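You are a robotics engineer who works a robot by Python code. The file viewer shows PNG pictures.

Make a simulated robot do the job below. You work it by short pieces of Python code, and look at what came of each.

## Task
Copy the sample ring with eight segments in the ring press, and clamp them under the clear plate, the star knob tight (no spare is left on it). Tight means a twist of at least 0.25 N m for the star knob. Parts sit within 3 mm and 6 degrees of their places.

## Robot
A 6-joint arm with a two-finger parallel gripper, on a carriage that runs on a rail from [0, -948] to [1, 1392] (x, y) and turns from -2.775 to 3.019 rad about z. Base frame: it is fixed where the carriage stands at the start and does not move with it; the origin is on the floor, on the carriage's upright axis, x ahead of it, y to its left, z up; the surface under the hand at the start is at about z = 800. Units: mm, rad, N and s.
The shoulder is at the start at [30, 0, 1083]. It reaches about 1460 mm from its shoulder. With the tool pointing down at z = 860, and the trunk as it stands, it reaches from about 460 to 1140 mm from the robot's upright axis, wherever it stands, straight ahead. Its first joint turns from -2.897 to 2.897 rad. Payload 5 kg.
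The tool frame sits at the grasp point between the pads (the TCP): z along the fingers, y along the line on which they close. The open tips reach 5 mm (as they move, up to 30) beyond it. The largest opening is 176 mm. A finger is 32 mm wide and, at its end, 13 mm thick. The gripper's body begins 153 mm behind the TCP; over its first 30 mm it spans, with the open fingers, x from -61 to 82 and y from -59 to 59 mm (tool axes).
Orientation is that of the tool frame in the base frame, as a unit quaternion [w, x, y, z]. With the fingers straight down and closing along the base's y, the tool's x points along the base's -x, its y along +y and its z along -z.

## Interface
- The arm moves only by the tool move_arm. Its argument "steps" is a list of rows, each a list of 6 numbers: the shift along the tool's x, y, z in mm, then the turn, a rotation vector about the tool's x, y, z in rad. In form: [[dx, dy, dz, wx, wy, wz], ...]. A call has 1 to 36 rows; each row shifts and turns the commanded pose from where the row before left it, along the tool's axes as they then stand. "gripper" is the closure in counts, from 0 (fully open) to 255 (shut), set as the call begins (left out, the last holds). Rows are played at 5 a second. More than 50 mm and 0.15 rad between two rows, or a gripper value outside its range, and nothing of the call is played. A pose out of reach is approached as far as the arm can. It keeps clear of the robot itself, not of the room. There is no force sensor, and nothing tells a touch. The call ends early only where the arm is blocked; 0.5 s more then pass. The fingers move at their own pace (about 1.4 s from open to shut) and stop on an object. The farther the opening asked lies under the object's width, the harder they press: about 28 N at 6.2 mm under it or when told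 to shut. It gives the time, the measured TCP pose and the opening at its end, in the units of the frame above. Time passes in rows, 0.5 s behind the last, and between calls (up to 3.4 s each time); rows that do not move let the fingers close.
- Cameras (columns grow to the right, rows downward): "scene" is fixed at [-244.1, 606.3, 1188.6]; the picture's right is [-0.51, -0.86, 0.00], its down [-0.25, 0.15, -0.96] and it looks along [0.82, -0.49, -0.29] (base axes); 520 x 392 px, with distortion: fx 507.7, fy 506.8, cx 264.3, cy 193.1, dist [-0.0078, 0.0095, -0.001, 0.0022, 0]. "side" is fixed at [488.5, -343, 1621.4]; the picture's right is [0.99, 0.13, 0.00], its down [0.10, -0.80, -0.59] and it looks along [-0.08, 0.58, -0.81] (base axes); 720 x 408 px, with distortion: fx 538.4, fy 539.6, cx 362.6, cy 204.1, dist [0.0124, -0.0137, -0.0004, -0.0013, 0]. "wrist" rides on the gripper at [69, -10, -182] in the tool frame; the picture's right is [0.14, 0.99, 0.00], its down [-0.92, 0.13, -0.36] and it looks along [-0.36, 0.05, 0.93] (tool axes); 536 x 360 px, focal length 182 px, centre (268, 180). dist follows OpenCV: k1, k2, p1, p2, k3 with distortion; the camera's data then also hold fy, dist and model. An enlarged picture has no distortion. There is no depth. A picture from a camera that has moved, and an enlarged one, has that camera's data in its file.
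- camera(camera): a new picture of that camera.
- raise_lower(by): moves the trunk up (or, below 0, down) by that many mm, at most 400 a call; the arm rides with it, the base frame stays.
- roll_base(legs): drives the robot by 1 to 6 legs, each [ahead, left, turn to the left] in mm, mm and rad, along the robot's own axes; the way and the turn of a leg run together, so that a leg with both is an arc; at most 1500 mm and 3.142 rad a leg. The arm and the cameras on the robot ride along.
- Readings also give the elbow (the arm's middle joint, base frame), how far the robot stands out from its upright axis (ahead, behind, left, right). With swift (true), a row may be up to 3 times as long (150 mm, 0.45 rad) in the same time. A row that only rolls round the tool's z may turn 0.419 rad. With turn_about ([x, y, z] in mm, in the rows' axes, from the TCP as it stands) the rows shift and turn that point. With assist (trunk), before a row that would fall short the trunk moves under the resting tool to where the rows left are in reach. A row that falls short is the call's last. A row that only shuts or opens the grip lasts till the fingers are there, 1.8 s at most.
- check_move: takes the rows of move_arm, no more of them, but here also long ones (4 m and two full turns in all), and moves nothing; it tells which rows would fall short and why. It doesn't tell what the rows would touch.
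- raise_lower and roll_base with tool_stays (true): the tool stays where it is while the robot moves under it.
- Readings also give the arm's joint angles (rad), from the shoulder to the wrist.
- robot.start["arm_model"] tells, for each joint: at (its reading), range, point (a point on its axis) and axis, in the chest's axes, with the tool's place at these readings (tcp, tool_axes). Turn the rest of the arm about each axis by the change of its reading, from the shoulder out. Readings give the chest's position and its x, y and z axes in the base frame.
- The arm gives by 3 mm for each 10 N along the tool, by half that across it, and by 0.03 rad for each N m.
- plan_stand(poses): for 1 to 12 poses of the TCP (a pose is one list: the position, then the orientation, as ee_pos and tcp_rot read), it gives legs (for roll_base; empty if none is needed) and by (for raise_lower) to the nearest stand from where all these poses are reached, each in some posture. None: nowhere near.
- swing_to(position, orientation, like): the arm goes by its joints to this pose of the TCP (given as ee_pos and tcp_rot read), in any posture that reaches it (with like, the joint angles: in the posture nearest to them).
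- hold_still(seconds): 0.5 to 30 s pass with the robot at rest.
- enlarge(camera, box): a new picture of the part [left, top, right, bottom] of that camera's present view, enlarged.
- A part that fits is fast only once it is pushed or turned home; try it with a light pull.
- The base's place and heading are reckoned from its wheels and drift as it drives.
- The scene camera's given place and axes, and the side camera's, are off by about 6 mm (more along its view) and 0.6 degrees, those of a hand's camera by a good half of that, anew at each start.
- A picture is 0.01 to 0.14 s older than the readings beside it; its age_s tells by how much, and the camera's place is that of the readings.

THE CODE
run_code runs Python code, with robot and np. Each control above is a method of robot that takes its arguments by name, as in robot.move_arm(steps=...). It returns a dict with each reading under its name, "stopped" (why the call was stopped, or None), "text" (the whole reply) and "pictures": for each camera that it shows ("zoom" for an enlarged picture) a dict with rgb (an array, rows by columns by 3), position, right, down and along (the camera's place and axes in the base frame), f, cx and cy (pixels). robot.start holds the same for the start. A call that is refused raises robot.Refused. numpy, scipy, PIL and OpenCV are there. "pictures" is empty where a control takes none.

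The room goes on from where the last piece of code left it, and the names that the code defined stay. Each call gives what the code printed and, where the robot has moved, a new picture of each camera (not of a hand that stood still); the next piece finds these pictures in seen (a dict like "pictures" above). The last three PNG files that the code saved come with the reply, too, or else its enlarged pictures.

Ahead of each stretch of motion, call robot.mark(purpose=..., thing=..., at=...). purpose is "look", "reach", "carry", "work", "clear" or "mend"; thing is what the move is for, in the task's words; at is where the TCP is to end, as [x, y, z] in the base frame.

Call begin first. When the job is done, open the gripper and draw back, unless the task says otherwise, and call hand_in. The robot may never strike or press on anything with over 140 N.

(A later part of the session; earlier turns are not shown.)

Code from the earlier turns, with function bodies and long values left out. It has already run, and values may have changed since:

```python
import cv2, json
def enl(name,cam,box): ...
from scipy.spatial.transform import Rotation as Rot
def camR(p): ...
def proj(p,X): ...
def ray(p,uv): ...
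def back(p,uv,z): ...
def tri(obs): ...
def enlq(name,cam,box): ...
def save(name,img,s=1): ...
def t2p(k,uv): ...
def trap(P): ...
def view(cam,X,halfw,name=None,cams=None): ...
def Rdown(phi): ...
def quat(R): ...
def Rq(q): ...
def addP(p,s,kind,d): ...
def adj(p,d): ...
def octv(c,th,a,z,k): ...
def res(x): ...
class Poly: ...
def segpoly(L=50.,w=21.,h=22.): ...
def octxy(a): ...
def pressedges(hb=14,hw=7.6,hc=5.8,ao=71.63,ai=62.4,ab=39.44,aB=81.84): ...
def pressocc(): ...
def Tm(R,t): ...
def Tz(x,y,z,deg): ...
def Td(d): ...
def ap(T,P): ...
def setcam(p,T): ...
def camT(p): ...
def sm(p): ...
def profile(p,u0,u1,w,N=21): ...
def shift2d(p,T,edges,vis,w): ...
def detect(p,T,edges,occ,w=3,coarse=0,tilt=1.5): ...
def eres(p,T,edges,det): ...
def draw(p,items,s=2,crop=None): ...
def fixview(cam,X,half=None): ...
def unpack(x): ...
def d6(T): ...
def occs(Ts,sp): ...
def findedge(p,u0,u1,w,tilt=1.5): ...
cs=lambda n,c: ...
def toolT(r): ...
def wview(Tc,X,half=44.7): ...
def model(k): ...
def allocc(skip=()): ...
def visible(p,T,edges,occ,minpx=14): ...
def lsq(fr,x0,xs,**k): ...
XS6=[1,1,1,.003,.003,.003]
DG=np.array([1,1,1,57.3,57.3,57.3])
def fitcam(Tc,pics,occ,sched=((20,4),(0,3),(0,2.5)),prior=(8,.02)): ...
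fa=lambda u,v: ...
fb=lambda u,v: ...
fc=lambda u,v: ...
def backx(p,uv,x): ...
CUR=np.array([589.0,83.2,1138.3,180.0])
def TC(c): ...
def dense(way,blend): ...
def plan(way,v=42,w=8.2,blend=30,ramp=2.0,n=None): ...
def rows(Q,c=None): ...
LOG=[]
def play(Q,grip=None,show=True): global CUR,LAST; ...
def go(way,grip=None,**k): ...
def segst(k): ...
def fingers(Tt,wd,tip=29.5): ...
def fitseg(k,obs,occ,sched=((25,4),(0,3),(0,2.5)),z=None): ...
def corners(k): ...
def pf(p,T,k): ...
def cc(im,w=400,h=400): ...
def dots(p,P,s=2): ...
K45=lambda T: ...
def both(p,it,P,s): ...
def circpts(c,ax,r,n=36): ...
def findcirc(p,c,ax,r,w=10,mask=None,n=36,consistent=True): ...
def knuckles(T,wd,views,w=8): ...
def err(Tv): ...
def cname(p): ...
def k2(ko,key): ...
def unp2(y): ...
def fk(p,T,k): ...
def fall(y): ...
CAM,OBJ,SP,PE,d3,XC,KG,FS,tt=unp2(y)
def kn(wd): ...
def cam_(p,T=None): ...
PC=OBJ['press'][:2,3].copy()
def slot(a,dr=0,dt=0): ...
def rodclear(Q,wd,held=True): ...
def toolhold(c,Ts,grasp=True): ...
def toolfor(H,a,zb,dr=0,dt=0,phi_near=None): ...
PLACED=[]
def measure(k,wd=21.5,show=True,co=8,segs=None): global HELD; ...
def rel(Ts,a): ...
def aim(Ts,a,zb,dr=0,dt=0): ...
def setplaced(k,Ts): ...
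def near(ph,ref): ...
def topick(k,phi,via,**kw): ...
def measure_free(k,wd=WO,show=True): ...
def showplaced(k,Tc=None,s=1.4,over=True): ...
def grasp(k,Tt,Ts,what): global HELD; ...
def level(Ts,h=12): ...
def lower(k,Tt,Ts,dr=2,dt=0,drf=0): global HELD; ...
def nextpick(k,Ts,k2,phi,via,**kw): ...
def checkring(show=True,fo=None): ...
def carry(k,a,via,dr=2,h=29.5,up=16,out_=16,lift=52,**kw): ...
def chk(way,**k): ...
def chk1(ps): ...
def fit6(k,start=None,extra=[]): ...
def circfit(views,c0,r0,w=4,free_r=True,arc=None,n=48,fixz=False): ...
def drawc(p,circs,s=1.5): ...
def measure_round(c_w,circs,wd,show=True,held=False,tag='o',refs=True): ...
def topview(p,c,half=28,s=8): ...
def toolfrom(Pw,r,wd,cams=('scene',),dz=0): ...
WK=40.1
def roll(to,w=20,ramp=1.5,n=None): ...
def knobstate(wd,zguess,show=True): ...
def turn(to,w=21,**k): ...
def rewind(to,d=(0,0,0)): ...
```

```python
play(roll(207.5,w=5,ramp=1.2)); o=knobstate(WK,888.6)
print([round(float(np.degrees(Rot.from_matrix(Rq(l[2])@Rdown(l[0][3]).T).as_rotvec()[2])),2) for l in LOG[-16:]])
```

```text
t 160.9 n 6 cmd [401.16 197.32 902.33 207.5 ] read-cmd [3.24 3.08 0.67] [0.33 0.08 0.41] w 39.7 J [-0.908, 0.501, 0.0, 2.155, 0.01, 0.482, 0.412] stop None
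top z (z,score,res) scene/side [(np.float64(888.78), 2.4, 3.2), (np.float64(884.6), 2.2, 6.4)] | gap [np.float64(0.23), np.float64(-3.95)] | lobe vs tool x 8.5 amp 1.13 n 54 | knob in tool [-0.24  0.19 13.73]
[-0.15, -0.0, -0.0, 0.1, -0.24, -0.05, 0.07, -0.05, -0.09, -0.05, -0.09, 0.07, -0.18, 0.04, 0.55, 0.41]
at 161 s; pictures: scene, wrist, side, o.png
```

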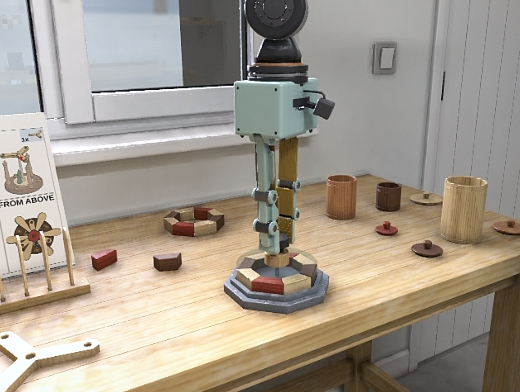

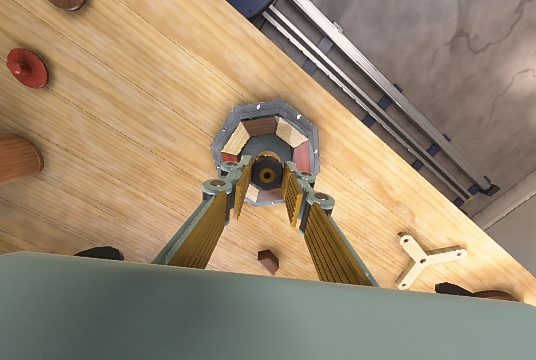

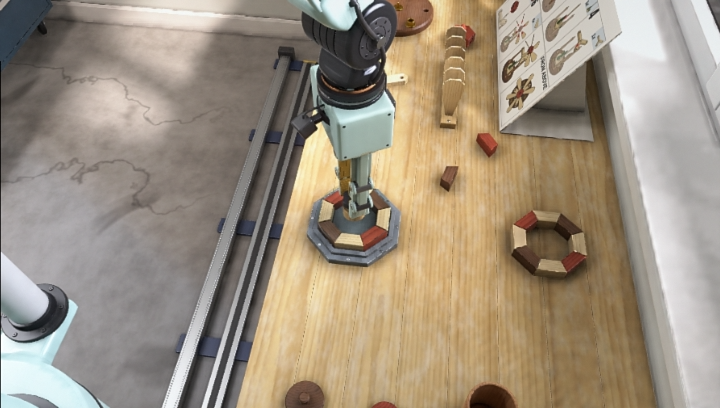

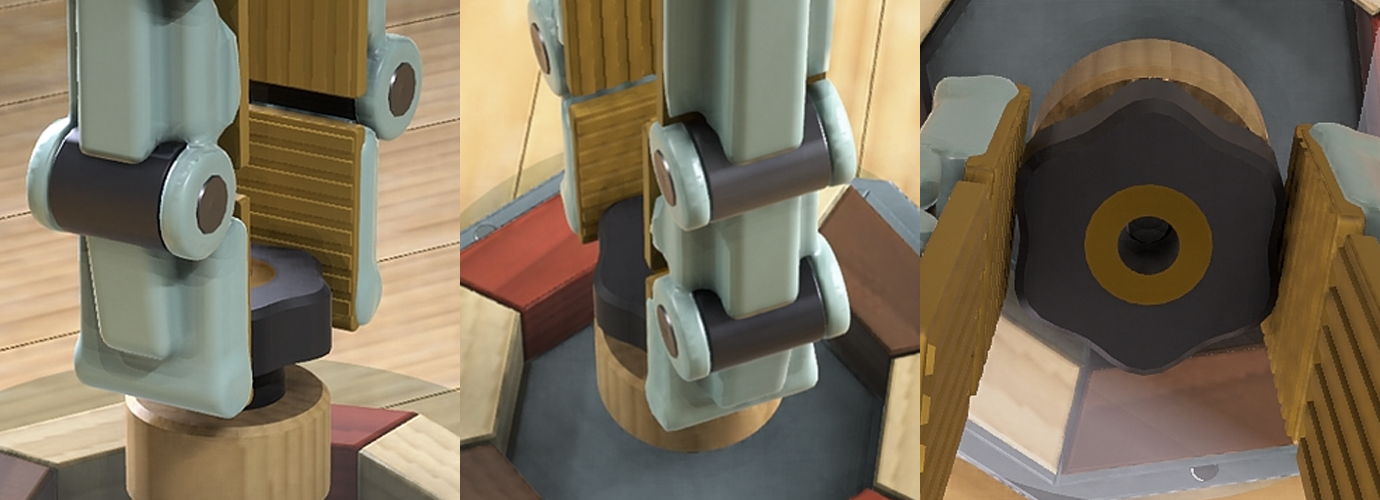

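```python
def yawshot():
    T0=TC(CUR); Tc0=T0@XC; cen=OBJ['press'][:3,3]+[0,0,20]
    return dict(c=CUR.copy(),pics=[cam_(wview(Tc0,cen+[dx,dy,0],60),Tc0) for dx,dy in [(-45,-45),(45,-45),(-45,45),(45,45)]],raw=robot.camera(camera='wrist')['pictures']['wrist'],
                far=[enlq('t','wrist',b) for b in ([0,20,180,140],[356,20,536,140],[0,130,180,250],[356,130,536,250],[178,0,358,120])])
play(roll(185.5,w=5,ramp=1.2)); o=knobstate(WK,888.6)
Y1=yawshot()
```

```text
t 162.4 n 6 cmd [401.16 197.32 902.33 185.5 ] read-cmd [4.14 3.48 0.27] [ 0.47 -0.21  0.81] w 38.9 J [-0.909, 0.499, 0.0, 2.161, 0.01, 0.473, 0.791] stop None
top z (z,score,res) scene/side [(np.float64(888.54), 4.3, 0.6), (np.float64(889.34), 1.7, 1.2)] | gap [np.float64(-0.01), np.float64(0.79)] | lobe vs tool x 16.0 amp 1.34 n 55 | knob in tool [-0.16  0.25 13.73]
at 162 s; pictures: scene, wrist, side, o.png
```

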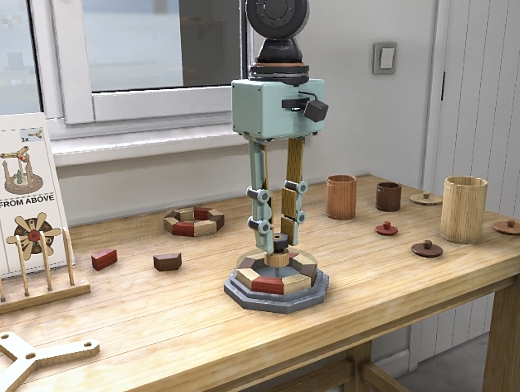

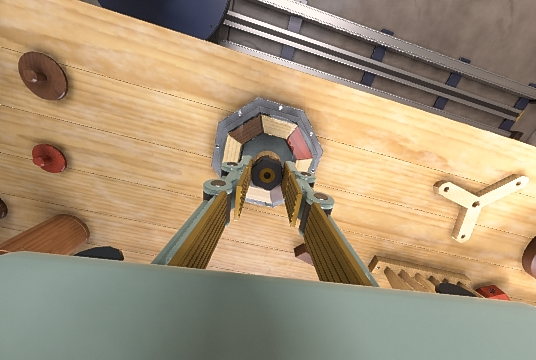

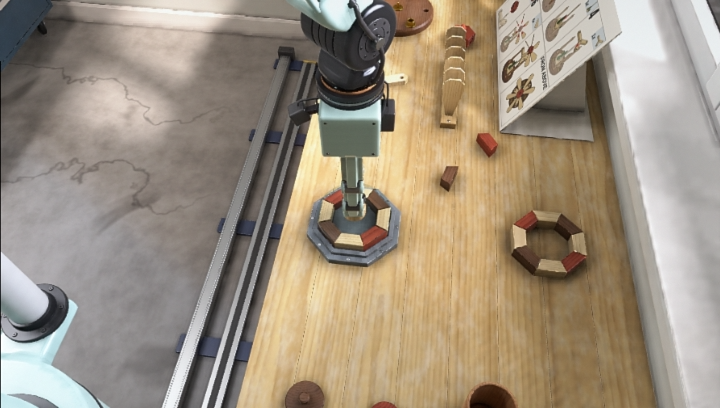

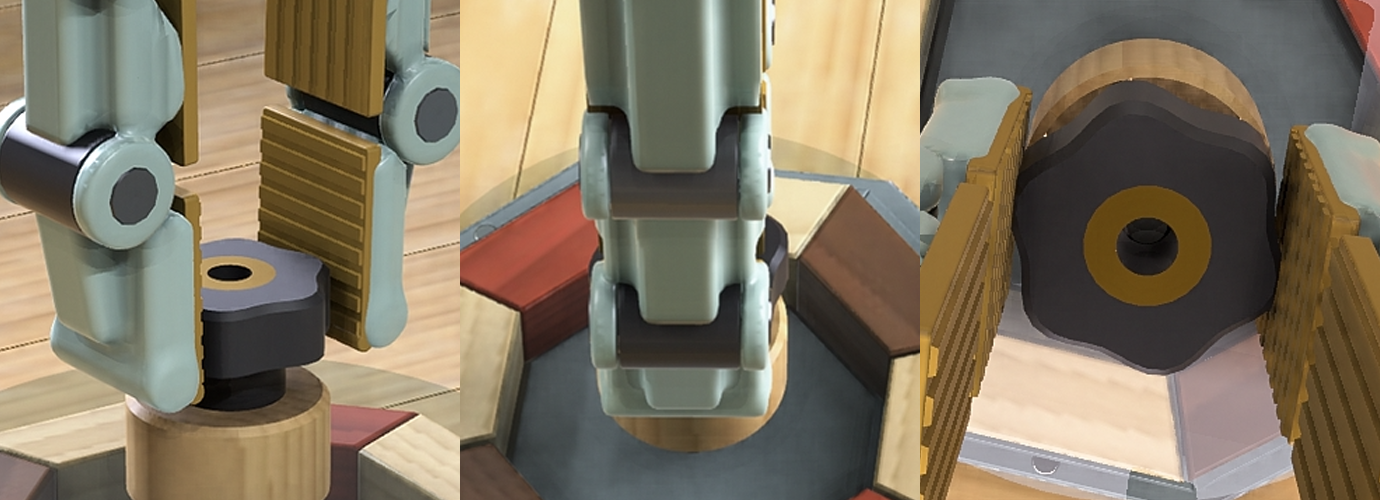

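```python
robot.mark(purpose='clear',thing='star knob',at=[CUR[0],CUR[1],CUR[2]])
play([CUR.copy()],170); Y2=yawshot(); o=knobstate(58,888.6)
# spring-back from table features seen in both sets of pictures
Tc0=TC(CUR)@XC; prs=[]
for a,b in zip(Y1['far'],Y2['far']):
    ga,gb=[cv2.cvtColor(p['rgb'],cv2.COLOR_RGB2GRAY) for p in (a,b)]
    pts=cv2.goodFeaturesToTrack(ga,120,0.03,12); nx,st,_=cv2.calcOpticalFlowPyrLK(ga,gb,pts,None,winSize=(25,25),maxLevel=3); bk,st2,_=cv2.calcOpticalFlowPyrLK(gb,ga,nx,None,winSize=(25,25),maxLevel=3)
    ok=(st[:,0]==1)&(np.linalg.norm(bk-pts,axis=2)[:,0]<.3)
    A_=back(cam_(a,Tc0),pts[ok,0]+.5,805); B_=back(cam_(b,Tc0),nx[ok,0]+.5,805); m=(A_[:,0]>310)&(np.linalg.norm(A_[:,:2]-PC,axis=1)>95)&(np.linalg.norm(A_[:,:2]-PC,axis=1)<420)
    prs+=list(zip(A_[m],B_[m]))
A_=np.array([p[0] for p in prs]);B_=np.array([p[1] for p in prs])
def fr(d):
    T2=TC(CUR)@Td(d)@XC; dirs=(B_-Tc0[:3,3])@Tc0[:3,:3]@T2[:3,:3].T; Pn=T2[:3,3]+dirs*((805-T2[2,3])/dirs[:,2])[:,None]
    return np.r_[(Pn-A_)[:,:2].ravel()/.2,d[:3]/1,d[3:5]/.003]
s=lsq(fr,np.zeros(6),XS6); print(len(A_),s.x*DG,s.sd*DG,'torque N m',s.x[5]/0.03)
```

```text
t 163.1 n 1 cmd [401.16 197.32 902.33 185.5 ] read-cmd [4.14 3.48 0.27] [ 0.58 -0.2  -0.11] w 58.7 J [-0.909, 0.499, 0.0, 2.161, 0.01, 0.473, 0.808] stop None
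top z (z,score,res) scene/side [(np.float64(888.54), 6.1, 0.4), (np.float64(892.2), 2.4, 0.2)] | gap [np.float64(-0.01), np.float64(3.65)] | lobe vs tool x 16.7 amp 1.35 n 55 | knob in tool [-0.08  0.24 13.73]
132 [-0.15  0.11  0.01  0.    0.03  1.57] [0.05 0.11 0.03 0.01 0.02 0.  ] torque N m 0.9147103384616493
at 163 s; pictures: scene, wrist, side, o.png
```

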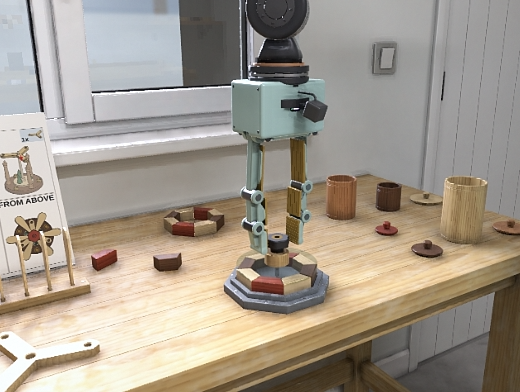

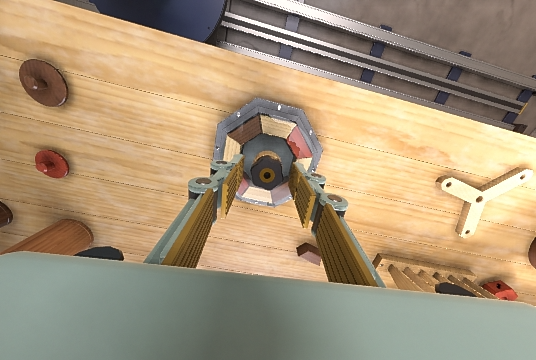

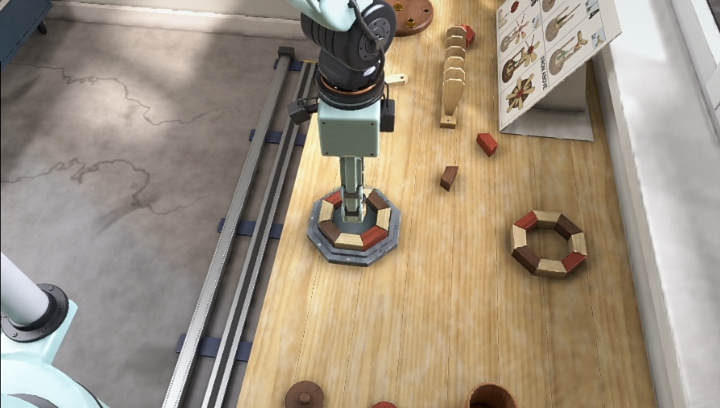

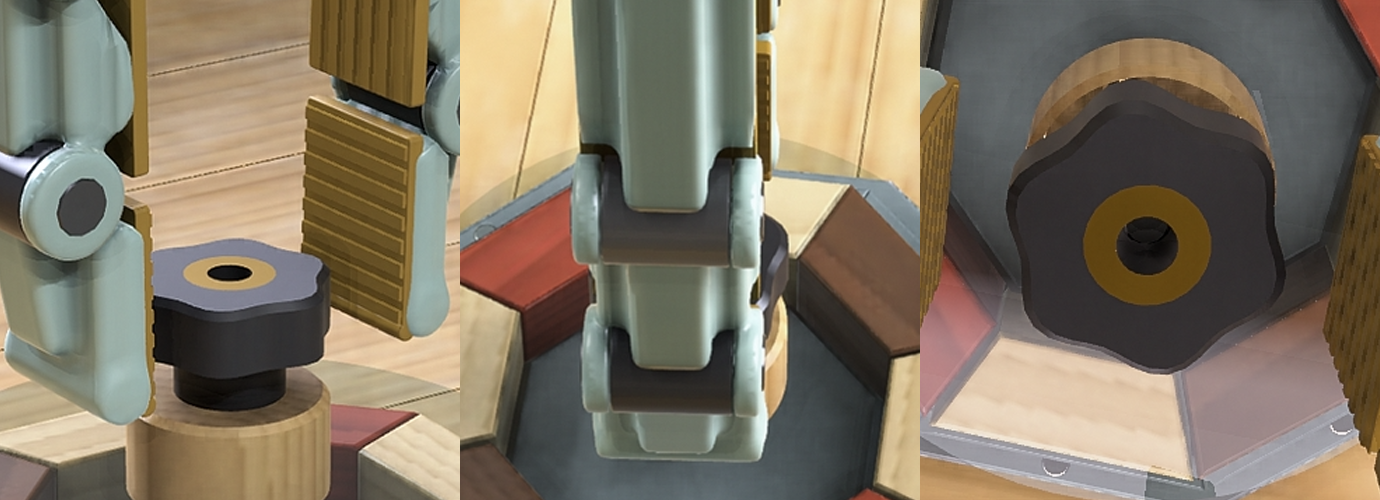

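```python
Q=plan([[CUR[0]+3,CUR[1]+2,955,185],[530,240,1060,180]],blend=30,ramp=2); ck=robot.check_move(steps=rows(Q))['text']; print(ck); assert 'every row' in ck
robot.mark(purpose='clear',thing='star knob',at=[530,240,1060])
play(Q,0); WO=176
for k in PLACED: fit6(k)
c=OBJ['press'][:3,3]+[0,0,40]; a=fixview('side',c,95)['rgb']; b=fixview('side',[747,200,815],95)['rgb']; d=fixview('scene',c,62)['rgb']
save('ring',np.hstack([a[:392,130:590],b[:392,130:590],d]))
for k in ('D1','R1'):
    c=OBJ[k][:3,3]+[0,0,12]; v,s=fitseg(k,[cam_(fixview(cm,c)) for cm in CAM],[],sched=((0,4),(0,2.5))); print(k,v-segst(k),np.median(abs(s.fun)).round(2))
```

```text
every row is in reach
t 165.2 n 8 cmd [ 530.  240. 1060.  180.] read-cmd [3.6 2.1 1.8] [ 0.46 -0.    0.11] w 175.9 J [-0.803, 0.456, 0.0, 1.773, 0.005, 0.908, 0.796] stop None
D3 [ 0.1  -0.99  0.14 -0.66 -0.01 -0.73] 28 0.49
L1 [-0.18 -1.38 -0.13 -0.12 -0.31 -0.39] 30 0.58
R2 [ 0.17 -1.22  0.24 -1.45 -0.59 -0.08] 30 0.75
L3 [-0.17 -1.06 -0.06  0.16 -0.64 -0.37] 30 0.29
D2 [ 0.57  0.61 -0.24  1.5  -1.5  -0.97] 30 0.52
L2 [ 0.27 -0.96 -0.06 -0.39  0.28  0.63] 30 0.32
R3 [ 0.25 -1.16  0.44  1.46  0.35 -1.32] 30 0.37
L4 [ 0.06 -0.55  0.33 -0.6   1.57 -1.  ] 22 0.35
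D1 [-0.02 -0.04 -0.03] 0.57
R1 [ 0.05 -0.08 -0.05] 0.49
at 165 s; pictures: scene, wrist, side, ring.png
```

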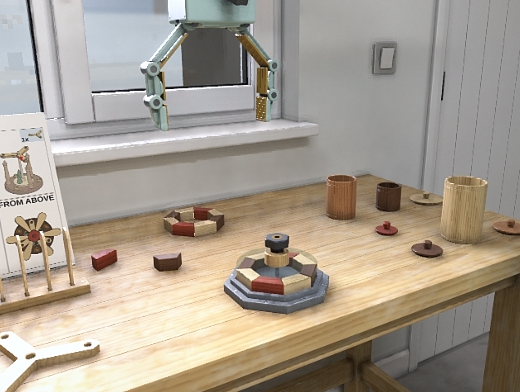

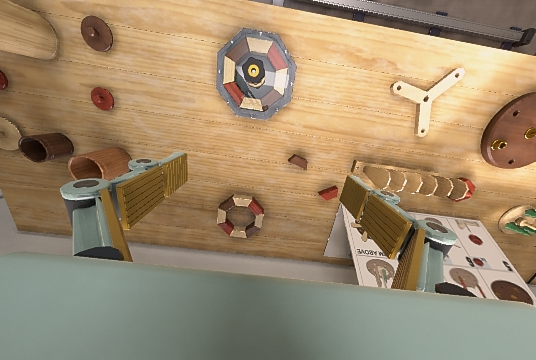

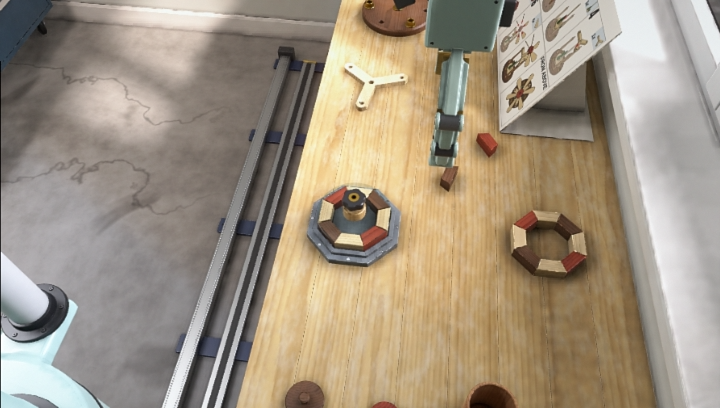

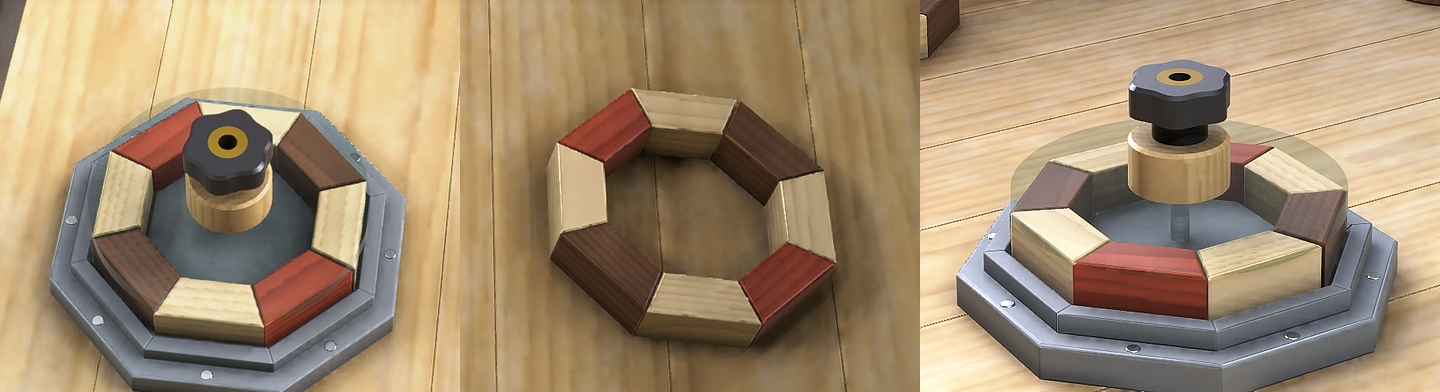

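Request:
hand_in()

```text
Handed in.
```

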